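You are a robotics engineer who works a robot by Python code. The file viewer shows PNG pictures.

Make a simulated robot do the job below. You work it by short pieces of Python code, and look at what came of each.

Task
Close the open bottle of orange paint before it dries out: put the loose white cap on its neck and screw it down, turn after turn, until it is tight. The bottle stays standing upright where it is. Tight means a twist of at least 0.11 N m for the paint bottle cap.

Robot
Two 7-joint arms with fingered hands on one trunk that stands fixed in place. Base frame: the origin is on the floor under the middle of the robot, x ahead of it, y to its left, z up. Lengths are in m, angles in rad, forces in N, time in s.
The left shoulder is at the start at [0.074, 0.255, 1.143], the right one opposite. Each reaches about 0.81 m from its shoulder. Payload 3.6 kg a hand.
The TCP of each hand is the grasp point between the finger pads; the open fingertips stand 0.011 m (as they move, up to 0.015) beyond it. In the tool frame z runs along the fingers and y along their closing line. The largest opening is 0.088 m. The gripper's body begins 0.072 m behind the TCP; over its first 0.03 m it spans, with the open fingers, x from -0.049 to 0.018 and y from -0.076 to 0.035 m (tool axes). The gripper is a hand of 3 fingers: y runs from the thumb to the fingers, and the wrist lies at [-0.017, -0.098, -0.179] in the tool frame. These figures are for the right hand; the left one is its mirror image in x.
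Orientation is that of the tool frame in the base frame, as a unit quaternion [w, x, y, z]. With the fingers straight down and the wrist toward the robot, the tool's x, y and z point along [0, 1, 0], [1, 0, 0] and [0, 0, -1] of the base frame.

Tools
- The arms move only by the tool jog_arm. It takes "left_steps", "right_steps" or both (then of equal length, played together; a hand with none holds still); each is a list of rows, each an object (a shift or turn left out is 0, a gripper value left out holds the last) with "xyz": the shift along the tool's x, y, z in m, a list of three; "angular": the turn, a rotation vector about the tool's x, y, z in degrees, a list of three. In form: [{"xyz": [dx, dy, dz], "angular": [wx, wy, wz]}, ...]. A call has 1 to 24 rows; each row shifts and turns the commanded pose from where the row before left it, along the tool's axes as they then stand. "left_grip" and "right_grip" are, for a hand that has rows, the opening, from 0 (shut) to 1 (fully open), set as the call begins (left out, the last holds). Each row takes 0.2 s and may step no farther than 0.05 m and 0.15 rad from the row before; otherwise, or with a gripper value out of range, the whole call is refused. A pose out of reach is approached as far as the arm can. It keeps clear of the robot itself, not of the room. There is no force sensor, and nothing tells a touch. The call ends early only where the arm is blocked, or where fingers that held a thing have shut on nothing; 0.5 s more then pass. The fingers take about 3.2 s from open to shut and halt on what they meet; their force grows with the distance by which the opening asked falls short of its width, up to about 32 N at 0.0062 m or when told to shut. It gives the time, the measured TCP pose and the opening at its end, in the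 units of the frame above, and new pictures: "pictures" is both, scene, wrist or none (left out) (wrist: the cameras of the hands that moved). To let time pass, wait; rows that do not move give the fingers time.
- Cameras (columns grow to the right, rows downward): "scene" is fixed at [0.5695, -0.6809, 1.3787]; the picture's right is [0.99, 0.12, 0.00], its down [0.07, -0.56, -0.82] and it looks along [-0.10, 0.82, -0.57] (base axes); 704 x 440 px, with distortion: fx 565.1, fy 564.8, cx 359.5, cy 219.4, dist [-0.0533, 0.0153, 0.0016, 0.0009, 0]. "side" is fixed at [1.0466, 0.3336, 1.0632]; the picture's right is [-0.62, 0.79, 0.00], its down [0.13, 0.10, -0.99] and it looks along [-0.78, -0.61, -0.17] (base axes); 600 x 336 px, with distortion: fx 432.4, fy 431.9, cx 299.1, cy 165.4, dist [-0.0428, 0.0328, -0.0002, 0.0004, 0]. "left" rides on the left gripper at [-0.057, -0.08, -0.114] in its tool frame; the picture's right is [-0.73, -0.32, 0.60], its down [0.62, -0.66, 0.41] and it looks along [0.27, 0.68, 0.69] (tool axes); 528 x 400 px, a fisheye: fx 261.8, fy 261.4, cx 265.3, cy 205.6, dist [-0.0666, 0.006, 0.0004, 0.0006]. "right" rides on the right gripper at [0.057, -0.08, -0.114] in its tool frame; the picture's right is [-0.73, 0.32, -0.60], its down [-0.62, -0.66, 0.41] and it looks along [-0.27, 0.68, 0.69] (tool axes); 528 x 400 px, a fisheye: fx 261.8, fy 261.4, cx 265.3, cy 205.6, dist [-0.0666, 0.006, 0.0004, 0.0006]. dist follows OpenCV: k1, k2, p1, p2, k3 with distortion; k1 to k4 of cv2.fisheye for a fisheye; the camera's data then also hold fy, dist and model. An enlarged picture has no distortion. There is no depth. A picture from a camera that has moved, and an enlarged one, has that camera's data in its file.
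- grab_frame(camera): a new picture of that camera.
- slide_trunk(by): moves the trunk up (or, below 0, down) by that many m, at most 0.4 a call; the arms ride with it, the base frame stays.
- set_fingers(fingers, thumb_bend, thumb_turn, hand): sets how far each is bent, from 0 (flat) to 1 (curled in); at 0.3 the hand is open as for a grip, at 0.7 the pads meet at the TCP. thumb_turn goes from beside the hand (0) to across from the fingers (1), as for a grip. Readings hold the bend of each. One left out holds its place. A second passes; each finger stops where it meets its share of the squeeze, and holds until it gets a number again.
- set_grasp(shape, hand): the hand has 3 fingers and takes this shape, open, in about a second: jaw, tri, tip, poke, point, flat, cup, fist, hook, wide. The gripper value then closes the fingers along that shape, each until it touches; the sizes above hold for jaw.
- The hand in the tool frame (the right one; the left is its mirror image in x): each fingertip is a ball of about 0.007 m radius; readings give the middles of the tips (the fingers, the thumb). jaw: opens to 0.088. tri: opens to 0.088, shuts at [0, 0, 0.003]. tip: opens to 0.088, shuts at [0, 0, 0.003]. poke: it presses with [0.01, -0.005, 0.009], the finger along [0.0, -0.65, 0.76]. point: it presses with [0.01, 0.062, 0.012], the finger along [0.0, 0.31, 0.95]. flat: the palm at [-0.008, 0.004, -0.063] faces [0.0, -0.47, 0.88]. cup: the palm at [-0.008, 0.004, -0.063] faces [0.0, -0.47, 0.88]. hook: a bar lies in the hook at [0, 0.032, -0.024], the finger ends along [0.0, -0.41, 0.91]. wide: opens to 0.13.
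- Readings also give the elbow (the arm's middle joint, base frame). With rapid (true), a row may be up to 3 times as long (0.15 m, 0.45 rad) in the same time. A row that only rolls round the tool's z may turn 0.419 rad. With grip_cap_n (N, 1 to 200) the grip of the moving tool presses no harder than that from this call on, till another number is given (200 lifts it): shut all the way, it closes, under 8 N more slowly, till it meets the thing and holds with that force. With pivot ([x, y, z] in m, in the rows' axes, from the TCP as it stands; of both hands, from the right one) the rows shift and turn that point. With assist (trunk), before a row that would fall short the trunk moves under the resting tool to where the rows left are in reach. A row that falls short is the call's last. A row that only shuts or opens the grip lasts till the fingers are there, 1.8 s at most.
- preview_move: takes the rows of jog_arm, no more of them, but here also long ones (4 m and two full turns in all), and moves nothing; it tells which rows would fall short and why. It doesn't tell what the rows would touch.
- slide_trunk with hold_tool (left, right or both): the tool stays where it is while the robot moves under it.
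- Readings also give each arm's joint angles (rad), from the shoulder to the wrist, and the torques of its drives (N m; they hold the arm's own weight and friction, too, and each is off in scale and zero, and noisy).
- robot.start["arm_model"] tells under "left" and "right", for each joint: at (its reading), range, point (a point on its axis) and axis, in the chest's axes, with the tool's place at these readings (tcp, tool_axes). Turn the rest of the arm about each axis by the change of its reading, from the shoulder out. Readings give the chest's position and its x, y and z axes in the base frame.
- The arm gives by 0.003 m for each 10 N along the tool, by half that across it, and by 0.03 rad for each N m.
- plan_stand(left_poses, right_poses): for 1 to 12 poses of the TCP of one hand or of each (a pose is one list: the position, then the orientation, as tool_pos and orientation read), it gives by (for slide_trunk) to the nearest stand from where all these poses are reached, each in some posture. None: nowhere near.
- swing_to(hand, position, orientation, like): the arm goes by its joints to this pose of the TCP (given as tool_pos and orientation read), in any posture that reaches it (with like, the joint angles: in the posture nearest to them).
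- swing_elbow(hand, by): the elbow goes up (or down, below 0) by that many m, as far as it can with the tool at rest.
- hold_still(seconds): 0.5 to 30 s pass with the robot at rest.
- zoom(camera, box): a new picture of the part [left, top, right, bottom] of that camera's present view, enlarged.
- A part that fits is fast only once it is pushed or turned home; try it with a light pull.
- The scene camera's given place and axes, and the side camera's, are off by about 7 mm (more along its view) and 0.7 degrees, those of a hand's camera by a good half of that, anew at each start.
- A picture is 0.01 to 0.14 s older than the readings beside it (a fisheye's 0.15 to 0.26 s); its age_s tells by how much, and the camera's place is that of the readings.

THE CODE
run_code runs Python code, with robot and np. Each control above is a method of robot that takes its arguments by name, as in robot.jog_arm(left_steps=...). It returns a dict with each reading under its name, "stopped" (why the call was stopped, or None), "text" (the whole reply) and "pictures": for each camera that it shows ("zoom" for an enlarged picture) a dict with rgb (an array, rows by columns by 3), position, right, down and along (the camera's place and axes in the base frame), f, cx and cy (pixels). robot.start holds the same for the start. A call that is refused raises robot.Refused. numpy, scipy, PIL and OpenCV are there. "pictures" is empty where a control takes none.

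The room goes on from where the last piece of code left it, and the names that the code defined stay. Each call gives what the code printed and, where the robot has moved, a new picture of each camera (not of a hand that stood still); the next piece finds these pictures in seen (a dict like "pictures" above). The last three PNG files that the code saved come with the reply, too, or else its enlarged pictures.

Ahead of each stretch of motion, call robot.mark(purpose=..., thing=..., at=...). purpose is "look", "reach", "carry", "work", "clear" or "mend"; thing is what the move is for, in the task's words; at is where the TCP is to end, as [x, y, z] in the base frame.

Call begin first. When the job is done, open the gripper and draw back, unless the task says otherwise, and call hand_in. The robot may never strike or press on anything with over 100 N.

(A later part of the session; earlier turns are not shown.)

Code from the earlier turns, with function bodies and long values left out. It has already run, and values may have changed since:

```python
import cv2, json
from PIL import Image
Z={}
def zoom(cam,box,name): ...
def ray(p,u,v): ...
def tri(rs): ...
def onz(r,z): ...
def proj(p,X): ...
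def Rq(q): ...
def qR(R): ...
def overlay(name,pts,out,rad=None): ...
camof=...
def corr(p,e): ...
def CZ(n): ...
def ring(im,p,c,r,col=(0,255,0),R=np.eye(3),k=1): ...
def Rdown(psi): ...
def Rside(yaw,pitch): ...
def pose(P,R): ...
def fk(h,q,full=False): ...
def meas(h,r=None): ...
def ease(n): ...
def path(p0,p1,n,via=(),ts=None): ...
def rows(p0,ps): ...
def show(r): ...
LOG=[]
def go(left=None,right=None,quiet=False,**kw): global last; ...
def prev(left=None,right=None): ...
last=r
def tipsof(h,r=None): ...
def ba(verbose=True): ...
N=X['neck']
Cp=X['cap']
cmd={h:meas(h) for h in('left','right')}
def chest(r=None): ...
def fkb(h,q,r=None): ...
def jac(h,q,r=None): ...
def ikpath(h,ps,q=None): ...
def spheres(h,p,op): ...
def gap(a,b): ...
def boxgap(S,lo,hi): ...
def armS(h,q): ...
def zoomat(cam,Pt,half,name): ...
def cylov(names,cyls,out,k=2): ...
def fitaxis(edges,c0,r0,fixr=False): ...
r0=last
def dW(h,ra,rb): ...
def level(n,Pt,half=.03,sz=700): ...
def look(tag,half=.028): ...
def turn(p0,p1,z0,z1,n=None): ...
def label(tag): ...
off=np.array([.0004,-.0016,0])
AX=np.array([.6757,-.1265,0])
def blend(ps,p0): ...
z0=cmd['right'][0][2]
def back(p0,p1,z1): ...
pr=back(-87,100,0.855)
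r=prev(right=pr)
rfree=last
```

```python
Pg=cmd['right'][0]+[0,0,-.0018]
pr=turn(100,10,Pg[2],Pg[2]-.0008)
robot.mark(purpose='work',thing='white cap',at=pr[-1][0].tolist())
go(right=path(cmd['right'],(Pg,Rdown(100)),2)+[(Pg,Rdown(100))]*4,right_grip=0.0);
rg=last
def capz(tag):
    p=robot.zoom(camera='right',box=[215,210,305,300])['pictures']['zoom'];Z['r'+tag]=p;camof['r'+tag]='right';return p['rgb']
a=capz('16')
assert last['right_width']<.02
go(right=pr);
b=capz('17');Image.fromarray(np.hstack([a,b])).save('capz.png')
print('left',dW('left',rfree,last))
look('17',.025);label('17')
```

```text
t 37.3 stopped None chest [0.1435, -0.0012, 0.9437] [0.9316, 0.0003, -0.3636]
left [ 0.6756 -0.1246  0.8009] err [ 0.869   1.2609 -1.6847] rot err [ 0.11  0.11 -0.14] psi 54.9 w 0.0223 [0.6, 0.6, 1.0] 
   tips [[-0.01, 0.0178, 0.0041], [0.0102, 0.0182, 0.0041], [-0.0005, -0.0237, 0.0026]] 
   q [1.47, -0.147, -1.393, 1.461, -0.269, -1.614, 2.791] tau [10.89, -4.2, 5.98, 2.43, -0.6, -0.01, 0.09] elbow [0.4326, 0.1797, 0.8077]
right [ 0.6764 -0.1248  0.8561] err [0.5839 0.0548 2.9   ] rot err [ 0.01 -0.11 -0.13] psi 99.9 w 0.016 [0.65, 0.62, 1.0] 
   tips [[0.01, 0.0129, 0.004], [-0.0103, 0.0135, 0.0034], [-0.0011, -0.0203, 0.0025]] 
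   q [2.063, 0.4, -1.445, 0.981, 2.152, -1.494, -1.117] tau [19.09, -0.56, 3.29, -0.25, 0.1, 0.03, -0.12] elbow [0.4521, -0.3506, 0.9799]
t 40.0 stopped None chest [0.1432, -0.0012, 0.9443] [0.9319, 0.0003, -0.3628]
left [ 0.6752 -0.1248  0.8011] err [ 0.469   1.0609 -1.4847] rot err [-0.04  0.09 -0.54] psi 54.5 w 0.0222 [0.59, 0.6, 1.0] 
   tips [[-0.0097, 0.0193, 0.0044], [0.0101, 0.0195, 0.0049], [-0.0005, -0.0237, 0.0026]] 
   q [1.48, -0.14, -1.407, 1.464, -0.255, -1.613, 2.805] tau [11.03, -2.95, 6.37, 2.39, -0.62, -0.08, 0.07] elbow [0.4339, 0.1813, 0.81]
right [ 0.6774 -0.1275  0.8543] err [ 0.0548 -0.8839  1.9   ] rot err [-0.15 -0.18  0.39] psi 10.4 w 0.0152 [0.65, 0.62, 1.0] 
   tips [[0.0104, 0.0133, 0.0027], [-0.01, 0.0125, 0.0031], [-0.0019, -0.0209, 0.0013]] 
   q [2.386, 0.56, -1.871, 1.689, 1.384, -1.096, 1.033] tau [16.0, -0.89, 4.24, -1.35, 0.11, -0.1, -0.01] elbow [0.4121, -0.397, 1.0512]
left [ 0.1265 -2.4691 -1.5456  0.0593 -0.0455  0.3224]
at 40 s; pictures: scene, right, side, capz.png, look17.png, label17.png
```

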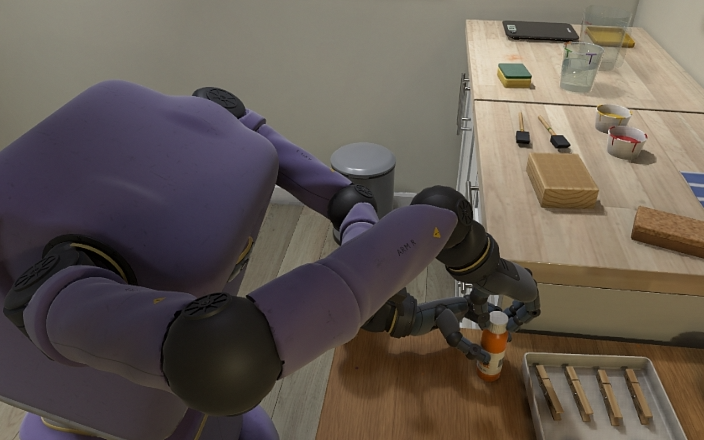

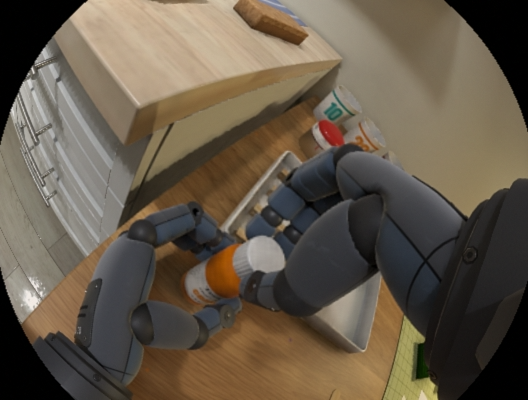

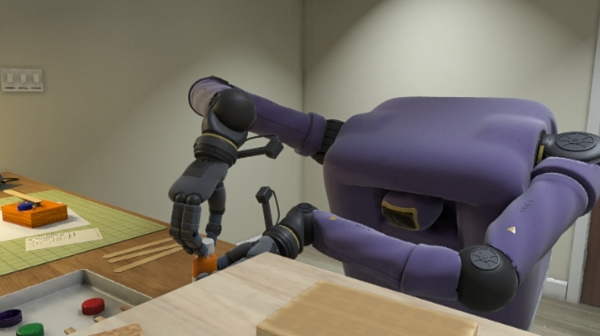

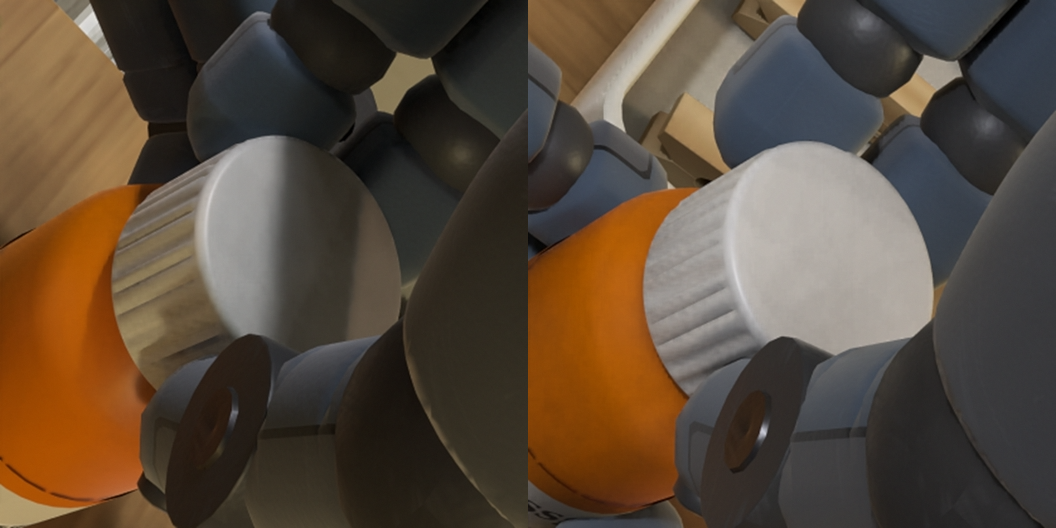

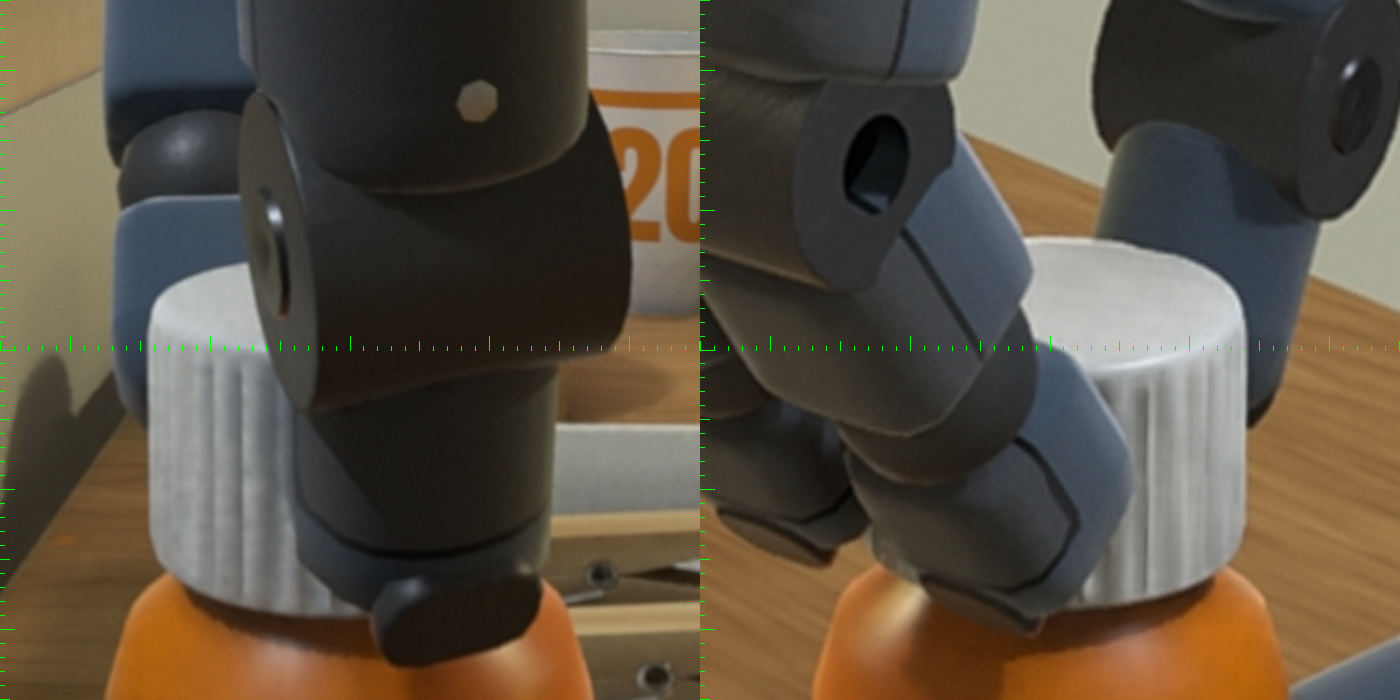

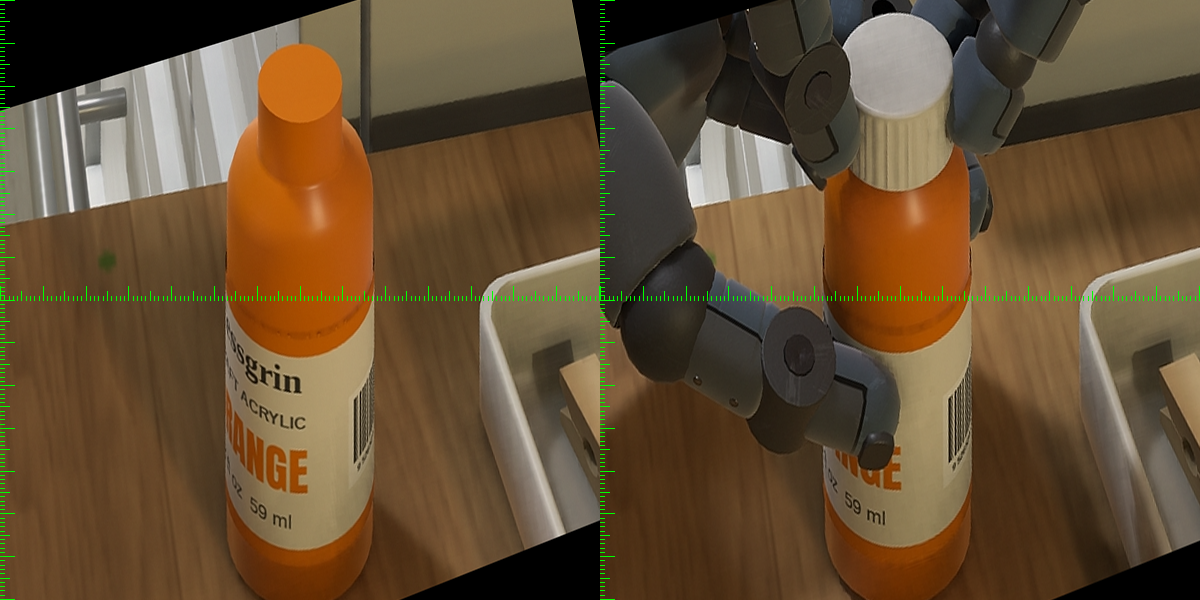

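```python
def stack(cam,box,n,name):
    ims=[robot.zoom(camera=cam,box=box)['pictures']['zoom'] for _ in range(n)]
    p=dict(ims[0]);p['rgbf']=np.mean([i['rgb'].astype(np.float32) for i in ims],0);p['rgb']=p['rgbf'].round().astype(np.uint8);Z[name]=p;camof[name]=cam
    print(name,'noise',np.std(ims[0]['rgb'].astype(float)-ims[1]['rgb']));return p
stack('scene',[440,290,557,363],4,'c18');stack('right',[220,215,308,303],4,'r18');stack('side',[154,212,254,268],4,'s18');stack('left',[278,146,366,234],4,'l18')
def topview(n,c,half=.017,sz=340):
    p=CZ(n);g=np.linspace(-half,half,sz);U,V=np.meshgrid(g,-g);Q=c+np.stack([U.ravel(),V.ravel(),0*U.ravel()],1)
    uv=proj(p,Q).astype(np.float32).reshape(sz,sz,2);return cv2.remap(p.get('rgbf',p['rgb'].astype(np.float32)),uv[...,0],uv[...,1],cv2.INTER_CUBIC)
def enh(im):
    g=im.mean(2);yy,xx=np.mgrid[:340,:340];m=(np.hypot(xx-169.5,yy-169.5)<112).astype(np.float32)
    f=lambda s_:cv2.GaussianBlur(g*m,(0,0),s_)/(cv2.GaussianBlur(m,(0,0),s_)+1e-6)
    h=(f(3)-f(20))*m;return h/h[m>0].std()
items=[('c13',[.6750,-.1245,.8595]),('c18',[.6757,-.126,.858]),('r18',[.6757,-.1265,.858]),('s18',[.6757,-.126,.858])]
T=[topview(n,np.array(c)) for n,c in items]
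Image.fromarray(np.vstack([np.hstack(T).clip(0,255).astype(np.uint8),np.repeat((np.hstack([enh(t) for t in T])*40+128).clip(0,255).astype(np.uint8)[...,None],3,2)])).save('tops.png')
```

```text
c18 noise 1.0816778901609665
r18 noise 1.3878839678637926
s18 noise 1.1051789398321212
l18 noise 2.4248560747061423
at 40 s; pictures: tops.png
```

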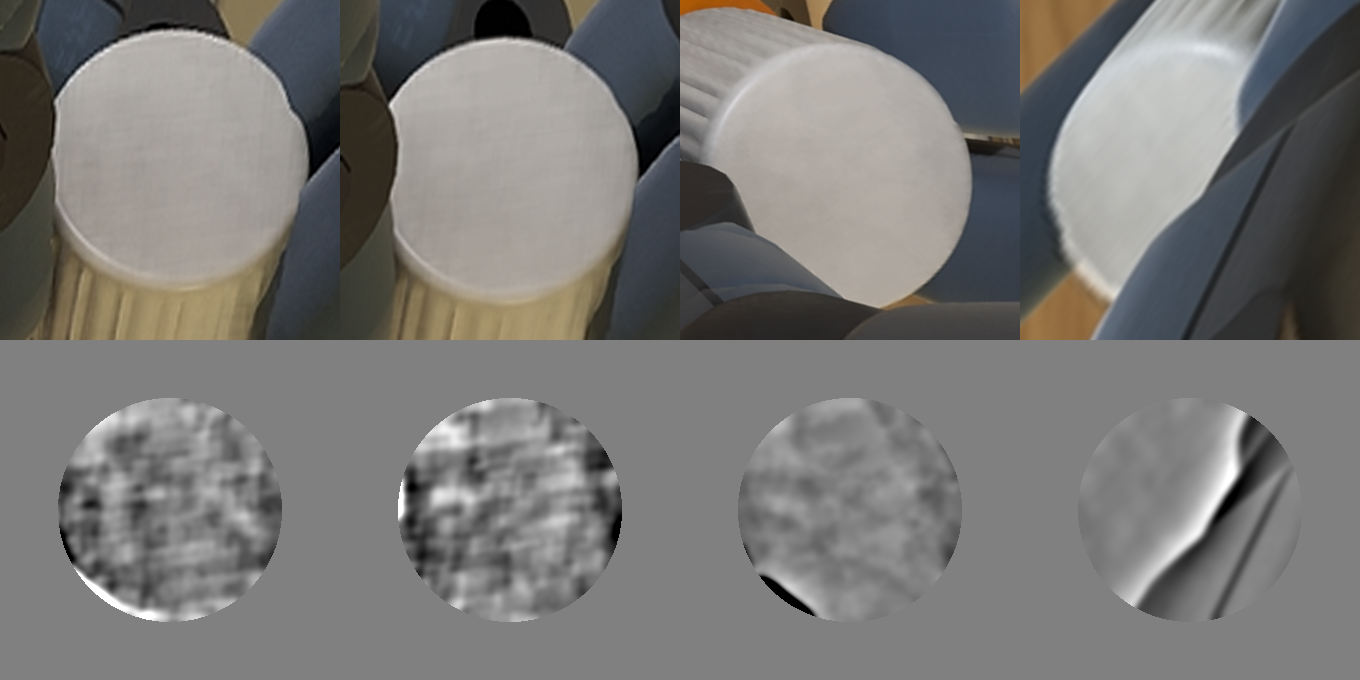

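```python
def findc(n,c):
    # centre the top face by its rim (far side edge), search on gradient
    c=np.array(c,float);im=topview(n,c,.02,400).mean(2);im=cv2.GaussianBlur(im,(0,0),1.5)
    d=c-CZ(n)['position'];a0=np.arctan2(-d[1],d[0]);t=a0+np.linspace(-1.6,1.6,80);best=(-1,)
    for dx in range(-45,46):
        for dy in range(-45,46):
            f=lambda r:im[np.clip((199.5+dy+r*np.sin(t)).astype(int),0,399),np.clip((199.5+dx+r*np.cos(t)).astype(int),0,399)]
            sc=np.sqrt(np.maximum(f(128)-f(136),0)).mean()
            if sc>best[0]: best=(sc,dx,dy)
    return c+np.array([best[1],-best[2],0])*1e-4
def tex(n,c):
    im=topview(n,c);g=np.log(im.mean(2)+1);yy,xx=np.mgrid[:340,:340]
    gs=cv2.GaussianBlur(g,(0,0),4);gr=np.hypot(*np.gradient(gs))
    m=(np.hypot(xx-169.5,yy-169.5)<112)&(cv2.dilate((gr>.0025).astype(np.uint8),np.ones((11,11)))==0)&(im.mean(2)>60)&(im[...,0]>im[...,2]-8);m=m.astype(np.float32)
    f=lambda a,s_:cv2.GaussianBlur(a*m,(0,0),s_)/(cv2.GaussianBlur(m,(0,0),s_)+1e-6)
    h=f(g,4)-f(g,18);h=h-f(h,18);h=h/h[m>0].std();return np.clip(h,-2.2,2.2)*m,m
def rotcorr(A,Bb):
    o=[]
    for ang in np.arange(0,360,1.):
        M=cv2.getRotationMatrix2D((169.5,169.5),-ang,1);a=cv2.warpAffine(A[0],M,(340,340));ma=cv2.warpAffine(A[1],M,(340,340))
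        o.append(cv2.matchTemplate(Bb[0][40:300,40:300],a[46:294,46:294],cv2.TM_CCORR).max()/np.sqrt((a**2*Bb[1]).sum()*(Bb[0]**2*ma).sum()+1e-9))
    o=np.array(o);pk=[i for i in range(360) if o[i]>=o[(np.arange(i-10,i+11))%360].max()];pk=sorted(pk,key=lambda i:-o[i])[:3];return [(i,round(float(o[i]),2)) for i in pk]
items=[('z14',Cp),('r2',Cp),('r9',[.6741,-.1257,.871]),('c13',[.6750,-.1245,.8595]),('r16',[.6757,-.1265,.8585]),('c18',[.6757,-.126,.858]),('r18',[.6757,-.1265,.858])]
CC={n:findc(n,c) for n,c in items};TX={n:tex(n,CC[n]) for n in CC}
for n in CC: print(n,CC[n],'clockwise turn to r18:',rotcorr(TX[n],TX['r18']))
print('z14->c13',rotcorr(TX['z14'],TX['c13']))
Image.fromarray(np.vstack([np.hstack([topview(n,CC[n]) for n in CC]).clip(0,255).astype(np.uint8),np.repeat((np.hstack([TX[n][0] for n in CC])*55+128).clip(0,255).astype(np.uint8)[...,None],3,2)])).resize((1666,476)).save('tops.png')
```

```text
code35:12: RuntimeWarning: invalid value encountered in log
  im=topview(n,c);g=np.log(im.mean(2)+1);yy,xx=np.mgrid[:340,:340]
z14 [ 0.5503 -0.1991  0.7659] clockwise turn to r18: [(72, 0.26), (33, 0.23), (98, 0.2)]
r2 [ 0.5512 -0.1996  0.7659] clockwise turn to r18: [(46, 0.25), (10, 0.22), (77, 0.13)]
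r9 [ 0.6726 -0.1247  0.871 ] clockwise turn to r18: [(224, 765547.25), (272, 587998.81), (244, 262088.45)]
c13 [ 0.6755 -0.1237  0.8595] clockwise turn to r18: []
r16 [ 0.6754 -0.1267  0.8585] clockwise turn to r18: []
c18 [ 0.6752 -0.126   0.858 ] clockwise turn to r18: []
r18 [ 0.6747 -0.1277  0.858 ] clockwise turn to r18: [(0, 1.0), (197, 0.24), (163, 0.24)]
z14->c13 []
code35:27: RuntimeWarning: invalid value encountered in cast
  Image.fromarray(np.vstack([np.hstack([topview(n,CC[n]) for n in CC]).clip(0,255).astype(np.uint8),np.repeat((np.hstack([TX[n][0] for n in CC])*55+128).clip(0,255).astype(np.uint8)[...,None],3,2)])).resize((1666,476)).save('tops.png')
at 40 s; pictures: tops.png
```

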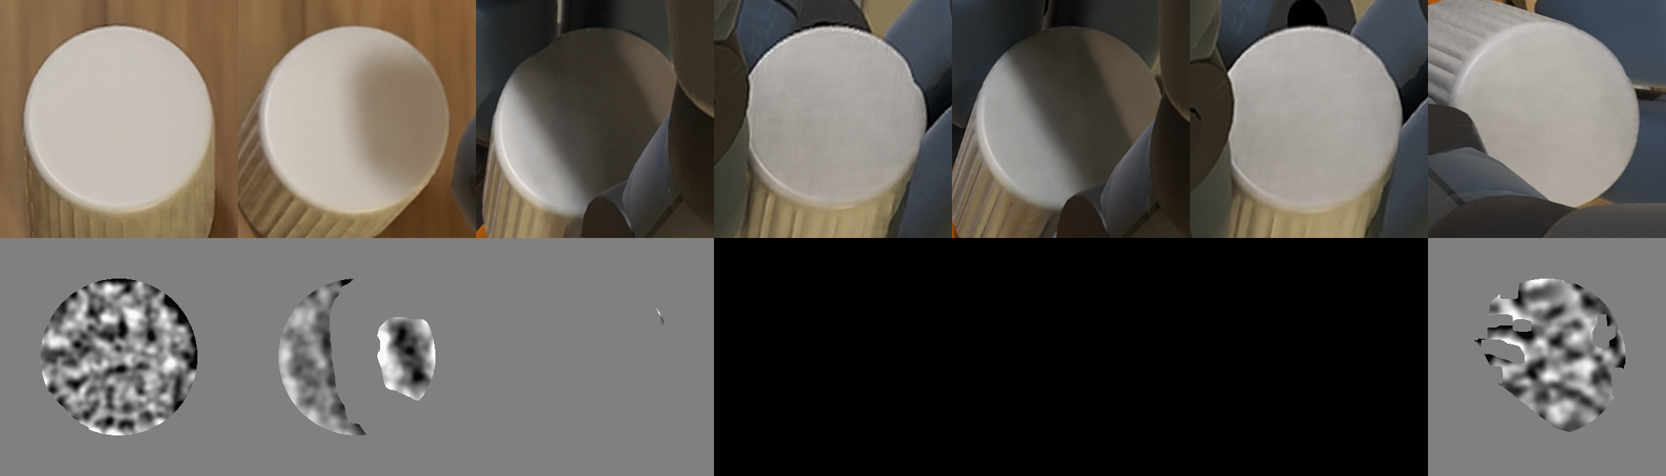

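```python
def unwrap(n,c,r=.0137,z0=-.003,z1=-.013,span=75,ppd=8):
    p=CZ(n);d=p['position']-c;a0=np.round(np.degrees(np.arctan2(d[1],d[0]))/10)*10
    A=np.radians(a0+np.arange(-span*ppd,span*ppd)/ppd);zz=np.linspace(z0,z1,100);AA,ZZ=np.meshgrid(A,zz)
    Q=np.array(c)+np.stack([r*np.cos(AA).ravel(),r*np.sin(AA).ravel(),ZZ.ravel()],1);uv=proj(p,Q).astype(np.float32).reshape(100,-1,2)
    im=cv2.remap(p['rgb'],uv[...,0],uv[...,1],cv2.INTER_CUBIC).astype(np.float32)
    lo=cv2.GaussianBlur(im,(0,0),40);im=(lo+(im-lo)*2.5).clip(0,255).astype(np.uint8)
    for a in range(-70,71,10):
        x=(a+span)*ppd;cv2.line(im,(x,0),(x,8),(0,255,0),1);cv2.putText(im,str(int(a0+a)),(x+2,12),0,.4,(0,255,0))
    cv2.putText(im,n,(2,90),0,.6,(255,0,0),2);return im
U=[unwrap('s12',np.array([.6757,-.1259,.8605])),unwrap('s13',np.array([.6750,-.1248,.8595])),unwrap('s14',np.array([.6757,-.1259,.8585])),unwrap('s15',np.array([.6755,-.1257,.8585])),unwrap('s18',np.array([.6757,-.1259,.858])),unwrap('l15',np.array([.6757,-.1262,.8592])),unwrap('l18',np.array([.6757,-.1258,.857])),unwrap('c13',CC['c13']),unwrap('c18',CC['c18']),unwrap('r16',CC['r16']),unwrap('r18',CC['r18'])]
Image.fromarray(np.vstack(U)).save('unw.png')
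```

```text
at 40 s; pictures: unw.png
```

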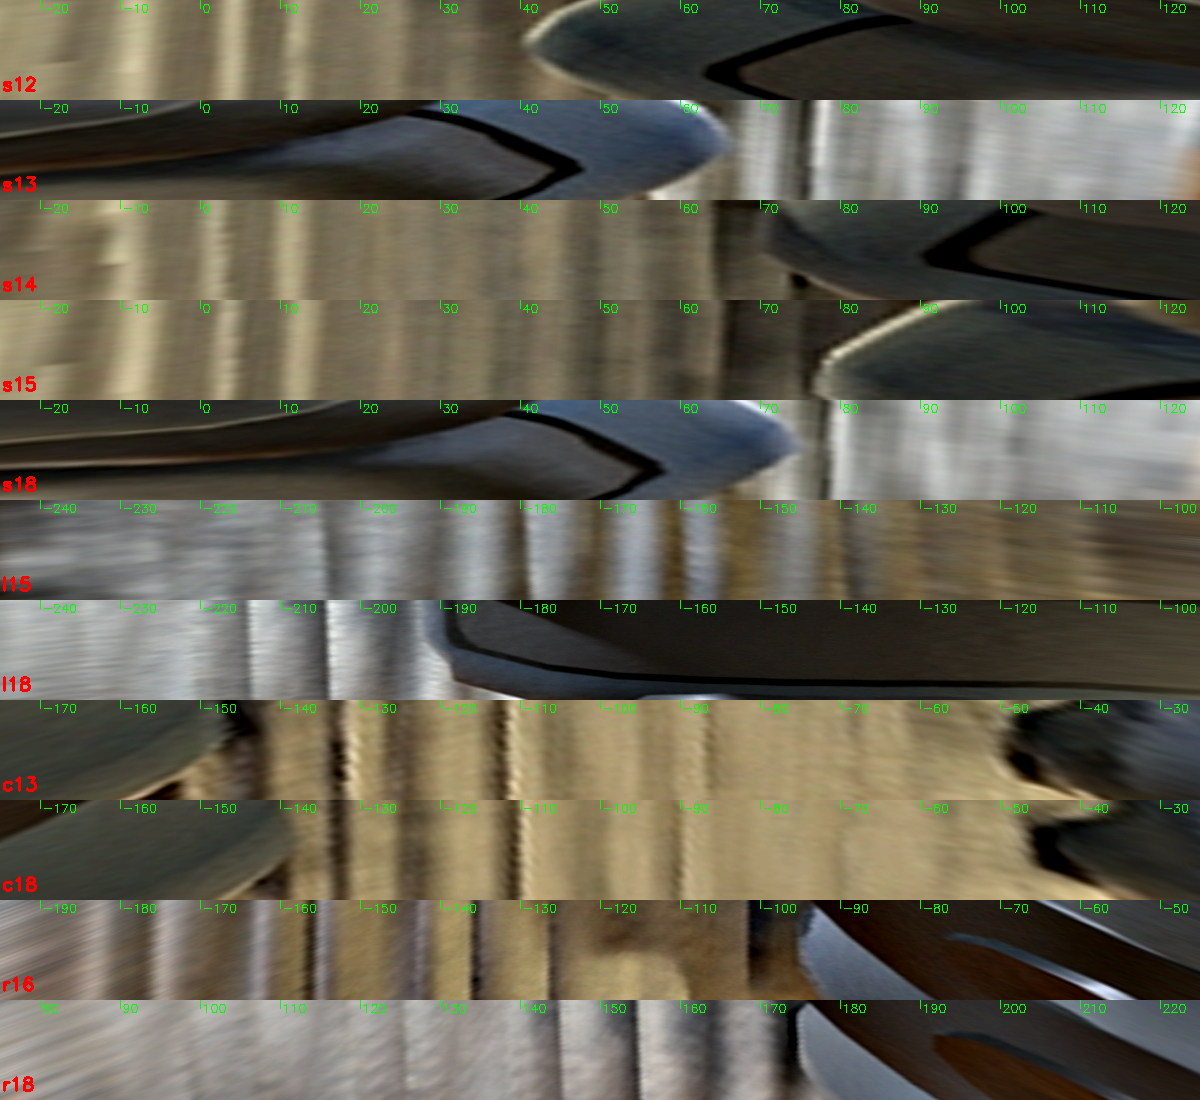

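```python
z0=cmd['right'][0][2];r18=last
pr=turn(10,-18,z0,z0)
robot.mark(purpose='work',thing='white cap',at=pr[-1][0].tolist())
go(right=pr,right_grip=0.0,grip_cap_n=18);
print('left',dW('left',rfree,last))
stack('scene',[440,290,557,363],2,'c19');stack('right',[220,215,308,303],2,'r19');stack('side',[154,212,254,268],2,'s19');stack('left',[278,146,366,234],2,'l19')
for n in('c19','r19'): CC[n]=findc(n,[.6757,-.126,.858])
U=[unwrap('s18',np.array([.6757,-.1259,.858])),unwrap('s19',np.array([.6757,-.1259,.858])),unwrap('l18',np.array([.6757,-.1258,.857])),unwrap('l19',np.array([.6757,-.1258,.857]))]+[unwrap(n,CC[n]) for n in('c18','c19','r18','r19')]
Image.fromarray(np.vstack(U)).save('unw.png')
look('20',.025);label('20')
```

```text
t 41.2 stopped None chest [0.1424, -0.0003, 0.9446] [0.9321, 0.0002, -0.3622]
left [ 0.6751 -0.1242  0.8013] err [ 0.369   1.6609 -1.2847] rot err [-0.04  0.09 -0.54] psi 54.5 w 0.023 [0.59, 0.6, 1.0] 
   tips [[-0.0097, 0.0193, 0.0044], [0.0101, 0.0195, 0.0049], [0.0001, -0.0227, 0.002]] 
   q [1.478, -0.136, -1.407, 1.468, -0.253, -1.611, 2.805] tau [10.55, -3.94, 6.19, 1.51, -0.58, -0.07, 0.1] elbow [0.4334, 0.1812, 0.8078]
right [ 0.677  -0.1278  0.8544] err [-0.0981 -0.4252  2.    ] rot err [-0.08 -0.48  0.75] psi -17.2 w 0.0135 [0.65, 0.62, 1.0] 
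   tips [[0.0101, 0.0132, 0.0039], [-0.0105, 0.0121, 0.0033], [-0.0056, -0.0187, 0.0017]] 
   q [2.421, 0.429, -1.915, 1.656, 1.333, -1.358, 1.545] tau [16.62, -0.74, 3.99, -1.6, 0.03, -0.19, 0.02] elbow [0.4218, -0.3609, 1.0685]
left [-2.6749  1.2046 -0.3322 -0.0025  0.0328 -0.3247]
c19 noise 1.0830840813256866
r19 noise 1.6438942723607788
s19 noise 1.1041228338752822
l19 noise 3.4997202207429017
at 41 s; pictures: scene, right, side, unw.png, look20.png, label20.png
```

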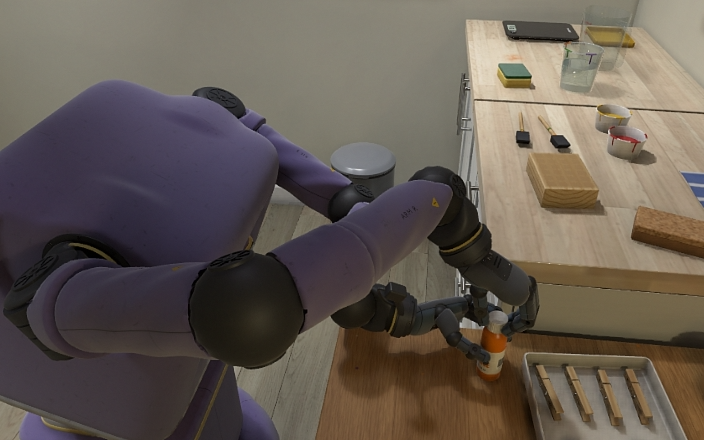

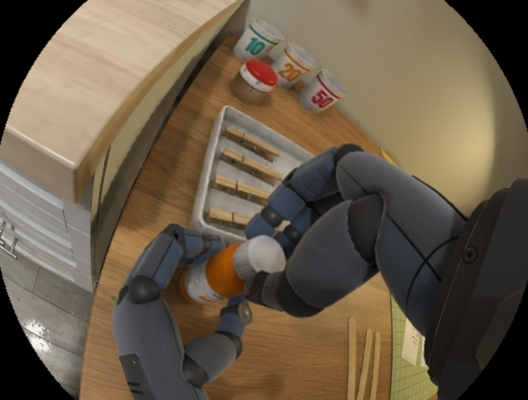

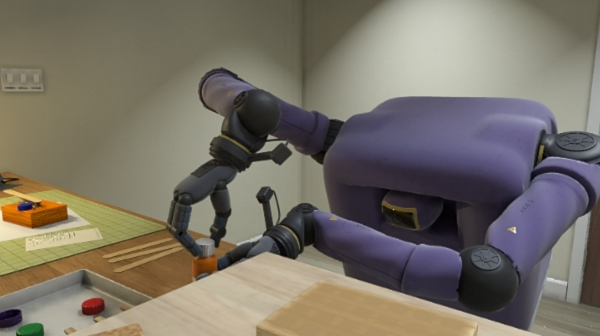

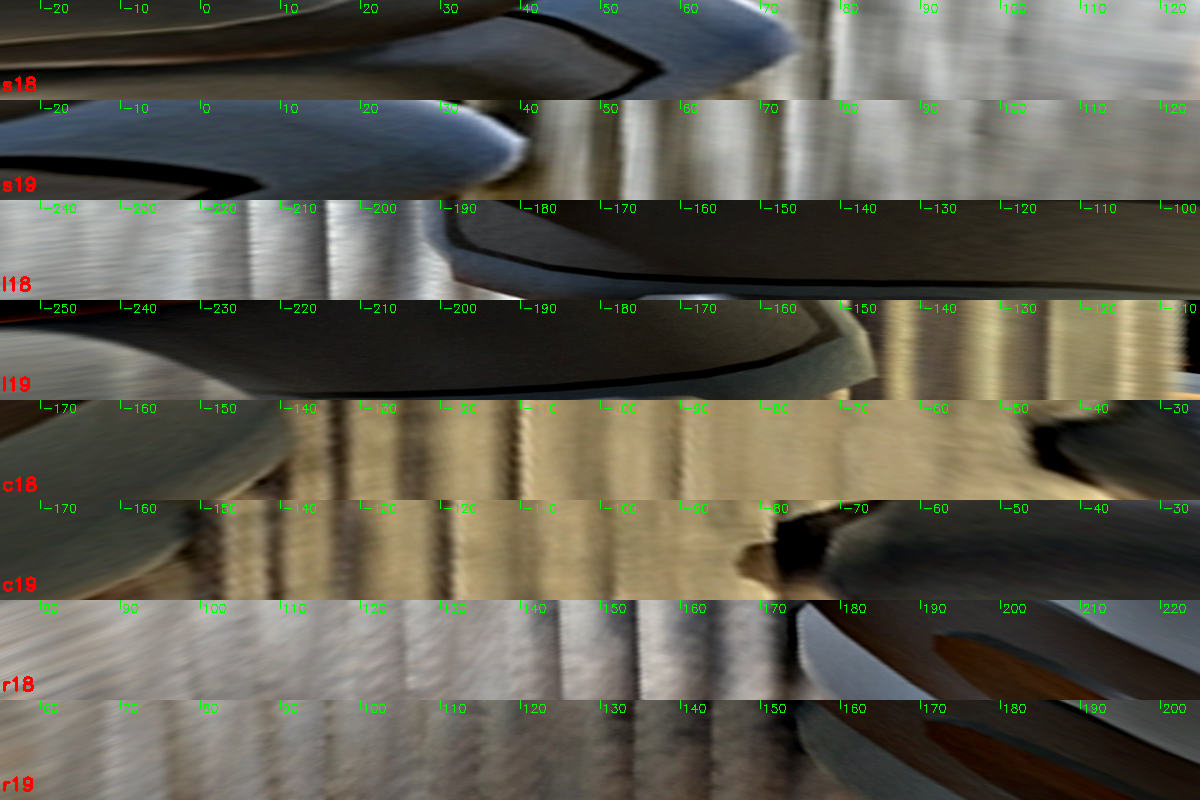

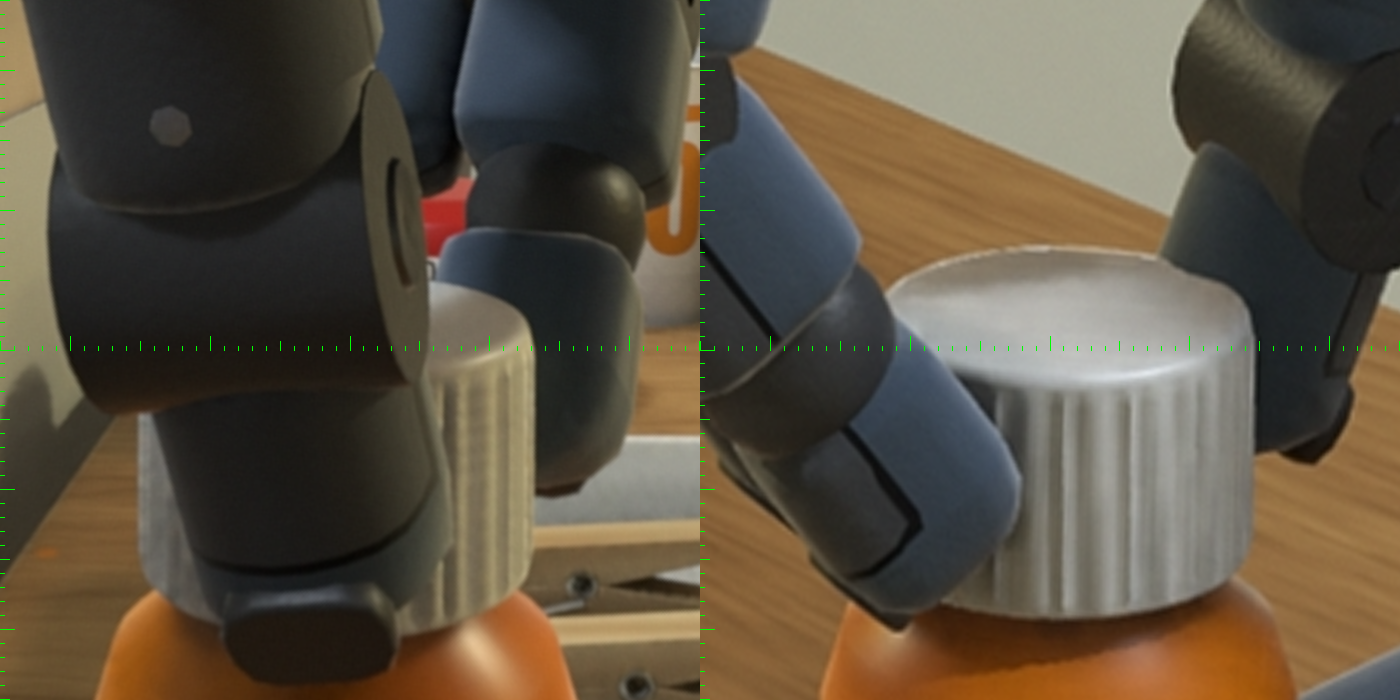

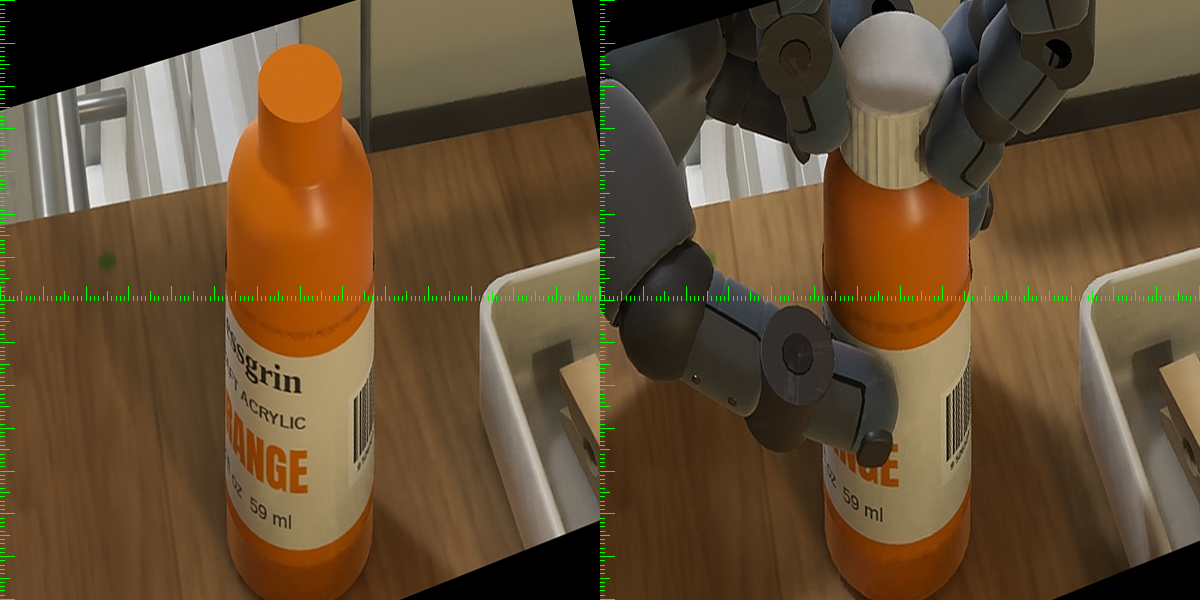

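```python
Image.fromarray(np.hstack([Z['r18']['rgb'],Z['r19']['rgb']])).save('capz.png')
U=[unwrap('z14',CC['z14']),unwrap('r2',CC['r2']),unwrap('r3',findc('r3',Cp)),unwrap('z3',findc('z3',Cp)),unwrap('r9',CC['r9'])]
Image.fromarray(np.vstack(U)).save('unw.png')
for u in U:
    g=u[30:70].mean((0,2))[200:1000];g=g-cv2.GaussianBlur(g[None],(0,0),60)[0];t=np.radians(np.arange(len(g))/8)
    ks=np.arange(20,60);a=[abs((g*np.hanning(len(g))*np.exp(1j*k*t)).sum()) for k in ks];print('ribs',ks[np.argmax(a)])
for r in LOG:
    print(r['t'],'L',r['left_joint torques'],r['left_joint angles'][4:],'R',r['right_joint torques'][4:])
```

```text
ribs 35
ribs 35
ribs 38
ribs 32
ribs 29
4.8 L [10.21, -3.48, 5.23, 2.72, -0.44, 0.28, 0.03] [-0.374, -1.658, 2.478] R [0.35, 0.11, -0.08]
9.7 L [8.55, -3.65, 4.75, 2.25, -0.39, 0.32, 0.03] [-0.503, -1.897, 2.382] R [0.42, 0.18, -0.06]
12.1 L [8.75, -4.0, 4.72, 2.29, -0.39, 0.31, 0.04] [-0.503, -1.897, 2.382] R [0.39, 0.17, -0.08]
16.8 L [10.5, -3.58, 5.73, 2.33, -0.51, 0.07, 0.04] [-0.271, -1.613, 2.794] R [0.51, 0.05, -0.02]
19.3 L [10.54, -3.94, 5.71, 2.24, -0.47, 0.12, 0.04] [-0.271, -1.613, 2.794] R [0.48, 0.05, -0.07]
20.8 L [10.46, -5.2, 5.78, 2.31, -0.5, 0.14, 0.05] [-0.269, -1.611, 2.796] R [-0.05, 0.08, -0.17]
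21.9 L [10.38, -4.15, 5.56, 2.05, -0.49, 0.16, 0.06] [-0.269, -1.613, 2.794] R [0.36, 0.18, -0.14]
22.9 L [10.31, -3.81, 5.56, 2.61, -0.5, 0.13, 0.03] [-0.269, -1.614, 2.794] R [0.44, 0.16, -0.06]
23.6 L [10.15, -4.03, 5.64, 2.71, -0.51, 0.18, 0.02] [-0.269, -1.613, 2.794] R [0.26, 0.15, -0.09]
26.4 L [10.17, -5.04, 5.47, 2.66, -0.42, 0.36, -0.01] [-0.269, -1.613, 2.794] R [0.06, 0.2, -0.02]
28.9 L [10.71, -3.79, 5.59, 2.58, -0.32, 0.06, 0.0] [-0.269, -1.611, 2.794] R [0.0, -0.12, -0.04]
30.8 L [10.51, -4.31, 5.73, 2.23, -0.48, 0.13, 0.05] [-0.271, -1.613, 2.794] R [-0.28, -0.24, -0.1]
34.3 L [10.36, -4.05, 5.68, 2.24, -0.35, 0.03, 0.01] [-0.271, -1.614, 2.794] R [0.45, 0.04, -0.08]
37.3 L [10.89, -4.2, 5.98, 2.43, -0.6, -0.01, 0.09] [-0.269, -1.614, 2.791] R [0.1, 0.03, -0.12]
40.0 L [11.03, -2.95, 6.37, 2.39, -0.62, -0.08, 0.07] [-0.255, -1.613, 2.805] R [0.11, -0.1, -0.01]
41.2 L [10.55, -3.94, 6.19, 1.51, -0.58, -0.07, 0.1] [-0.253, -1.611, 2.805] R [0.03, -0.19, 0.02]
at 41 s; pictures: capz.png, unw.png
```

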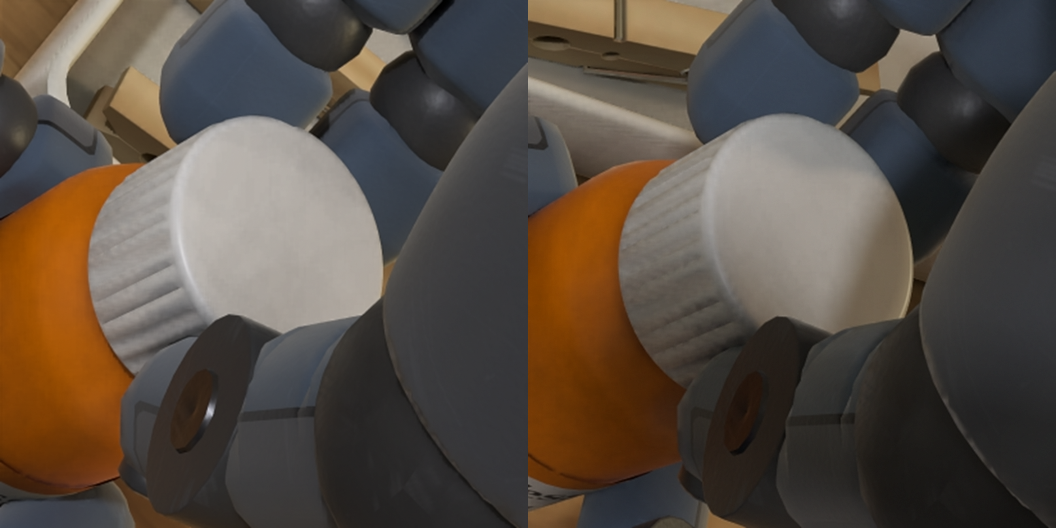

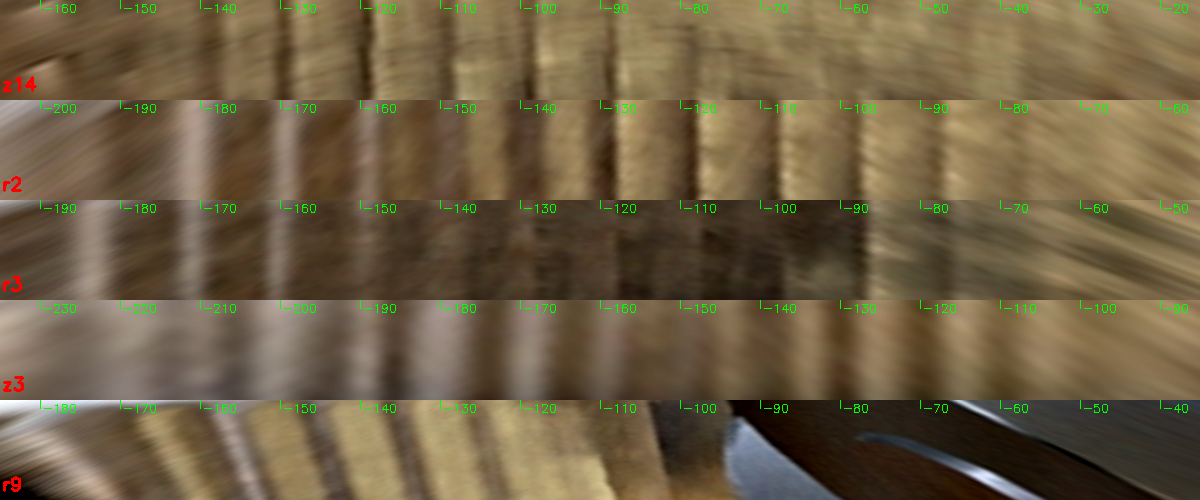

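```python
r19=last
z1=0.8527
pr=turn(-18,12,cmd['right'][0][2],z1)
robot.mark(purpose='work',thing='white cap',at=pr[-1][0].tolist())
go(right=[cmd['right']],right_grip=0.42);
ro=last
print('load that was on right',dW('right',ro,r19),'left',dW('left',ro,r19))
stack('scene',[440,290,557,363],2,'c21');stack('side',[154,212,254,268],2,'s21')
assert last['right_width']>.033
go(right=pr);
stack('scene',[440,290,557,363],2,'c22');stack('side',[154,212,254,268],2,'s22');stack('right',[220,215,308,303],2,'r22')
CC['r22']=findc('r22',[.6757,-.126,.858]);P,R=meas('right');print('cap in tool',R.T@(CC['r22']-P),'was',meas('right',r18)[1].T@(CC['r18']-meas('right',r18)[0]))
look('23',.035);label('23')
```

```text
t 42.4 stopped None chest [0.1426, -0.0002, 0.9445] [0.932, 0.0003, -0.3623]
left [ 0.6755 -0.1243  0.8011] err [ 0.769   1.5609 -1.4847] rot err [ 0.09  0.03 -0.12] psi 54.9 w 0.0231 [0.59, 0.6, 1.0] 
   tips [[-0.0097, 0.0193, 0.0044], [0.0101, 0.0195, 0.0049], [-0.0011, -0.0243, 0.0029]] 
   q [1.478, -0.143, -1.405, 1.461, -0.255, -1.616, 2.805] tau [10.57, -4.79, 6.01, 2.27, -0.59, 0.11, 0.07] elbow [0.4335, 0.1818, 0.8094]
right [ 0.6768 -0.1276  0.8539] err [-0.2981 -0.2252  1.5   ] rot err [-0.12 -0.23  0.5 ] psi -17.5 w 0.0373 [0.53, 0.53, 1.0] 
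   tips [[0.0101, 0.026, 0.0033], [-0.01, 0.0258, 0.0027], [-0.0006, -0.0268, 0.0033]] 
   q [2.421, 0.428, -1.915, 1.655, 1.337, -1.361, 1.548] tau [17.97, -0.64, 4.49, -1.65, -0.31, -0.01, -0.06] elbow [0.4235, -0.3577, 1.0663]
load that was on right [ 0.2837  0.1534  1.6282 -0.0253 -0.0992  0.1565] left [-1.9589 -0.1729  0.5872  0.0077  0.0064 -0.0972]
c21 noise 1.083038558346884
s21 noise 1.1040378010747847
t 43.6 stopped None chest [0.1429, -0.0002, 0.9432] [0.9313, 0.0004, -0.3644]
left [ 0.6755 -0.1245  0.8012] err [ 0.769   1.3609 -1.3847] rot err [ 0.09  0.03 -0.12] psi 54.9 w 0.0231 [0.59, 0.6, 1.0] 
   tips [[-0.0097, 0.0193, 0.0044], [0.0101, 0.0195, 0.0049], [-0.0011, -0.0243, 0.0029]] 
   q [1.482, -0.143, -1.403, 1.464, -0.255, -1.62, 2.803] tau [10.57, -4.46, 5.92, 2.07, -0.64, 0.12, 0.08] elbow [0.4314, 0.1813, 0.8065]
right [ 0.6768 -0.1272  0.8525] err [-0.5482 -0.6414 -0.2   ] rot err [-0.23 -0.11  0.34] psi 12.3 w 0.0374 [0.53, 0.53, 1.0] 
   tips [[0.0101, 0.026, 0.0033], [-0.01, 0.0258, 0.0027], [0.0005, -0.0263, 0.0031]] 
   q [2.377, 0.571, -1.854, 1.691, 1.393, -1.091, 0.988] tau [16.79, -0.64, 5.0, -1.15, -0.24, 0.19, -0.09] elbow [0.4112, -0.4014, 1.0471]
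c22 noise 1.0797559650385167
s22 noise 1.1047304313088726
r22 noise 1.5329270845378822
cap in tool [ 0.0012  0.0012 -0.0055] was [ 0.0003 -0.0027 -0.0037]
at 44 s; pictures: scene, right, side, look23.png, label23.png
```

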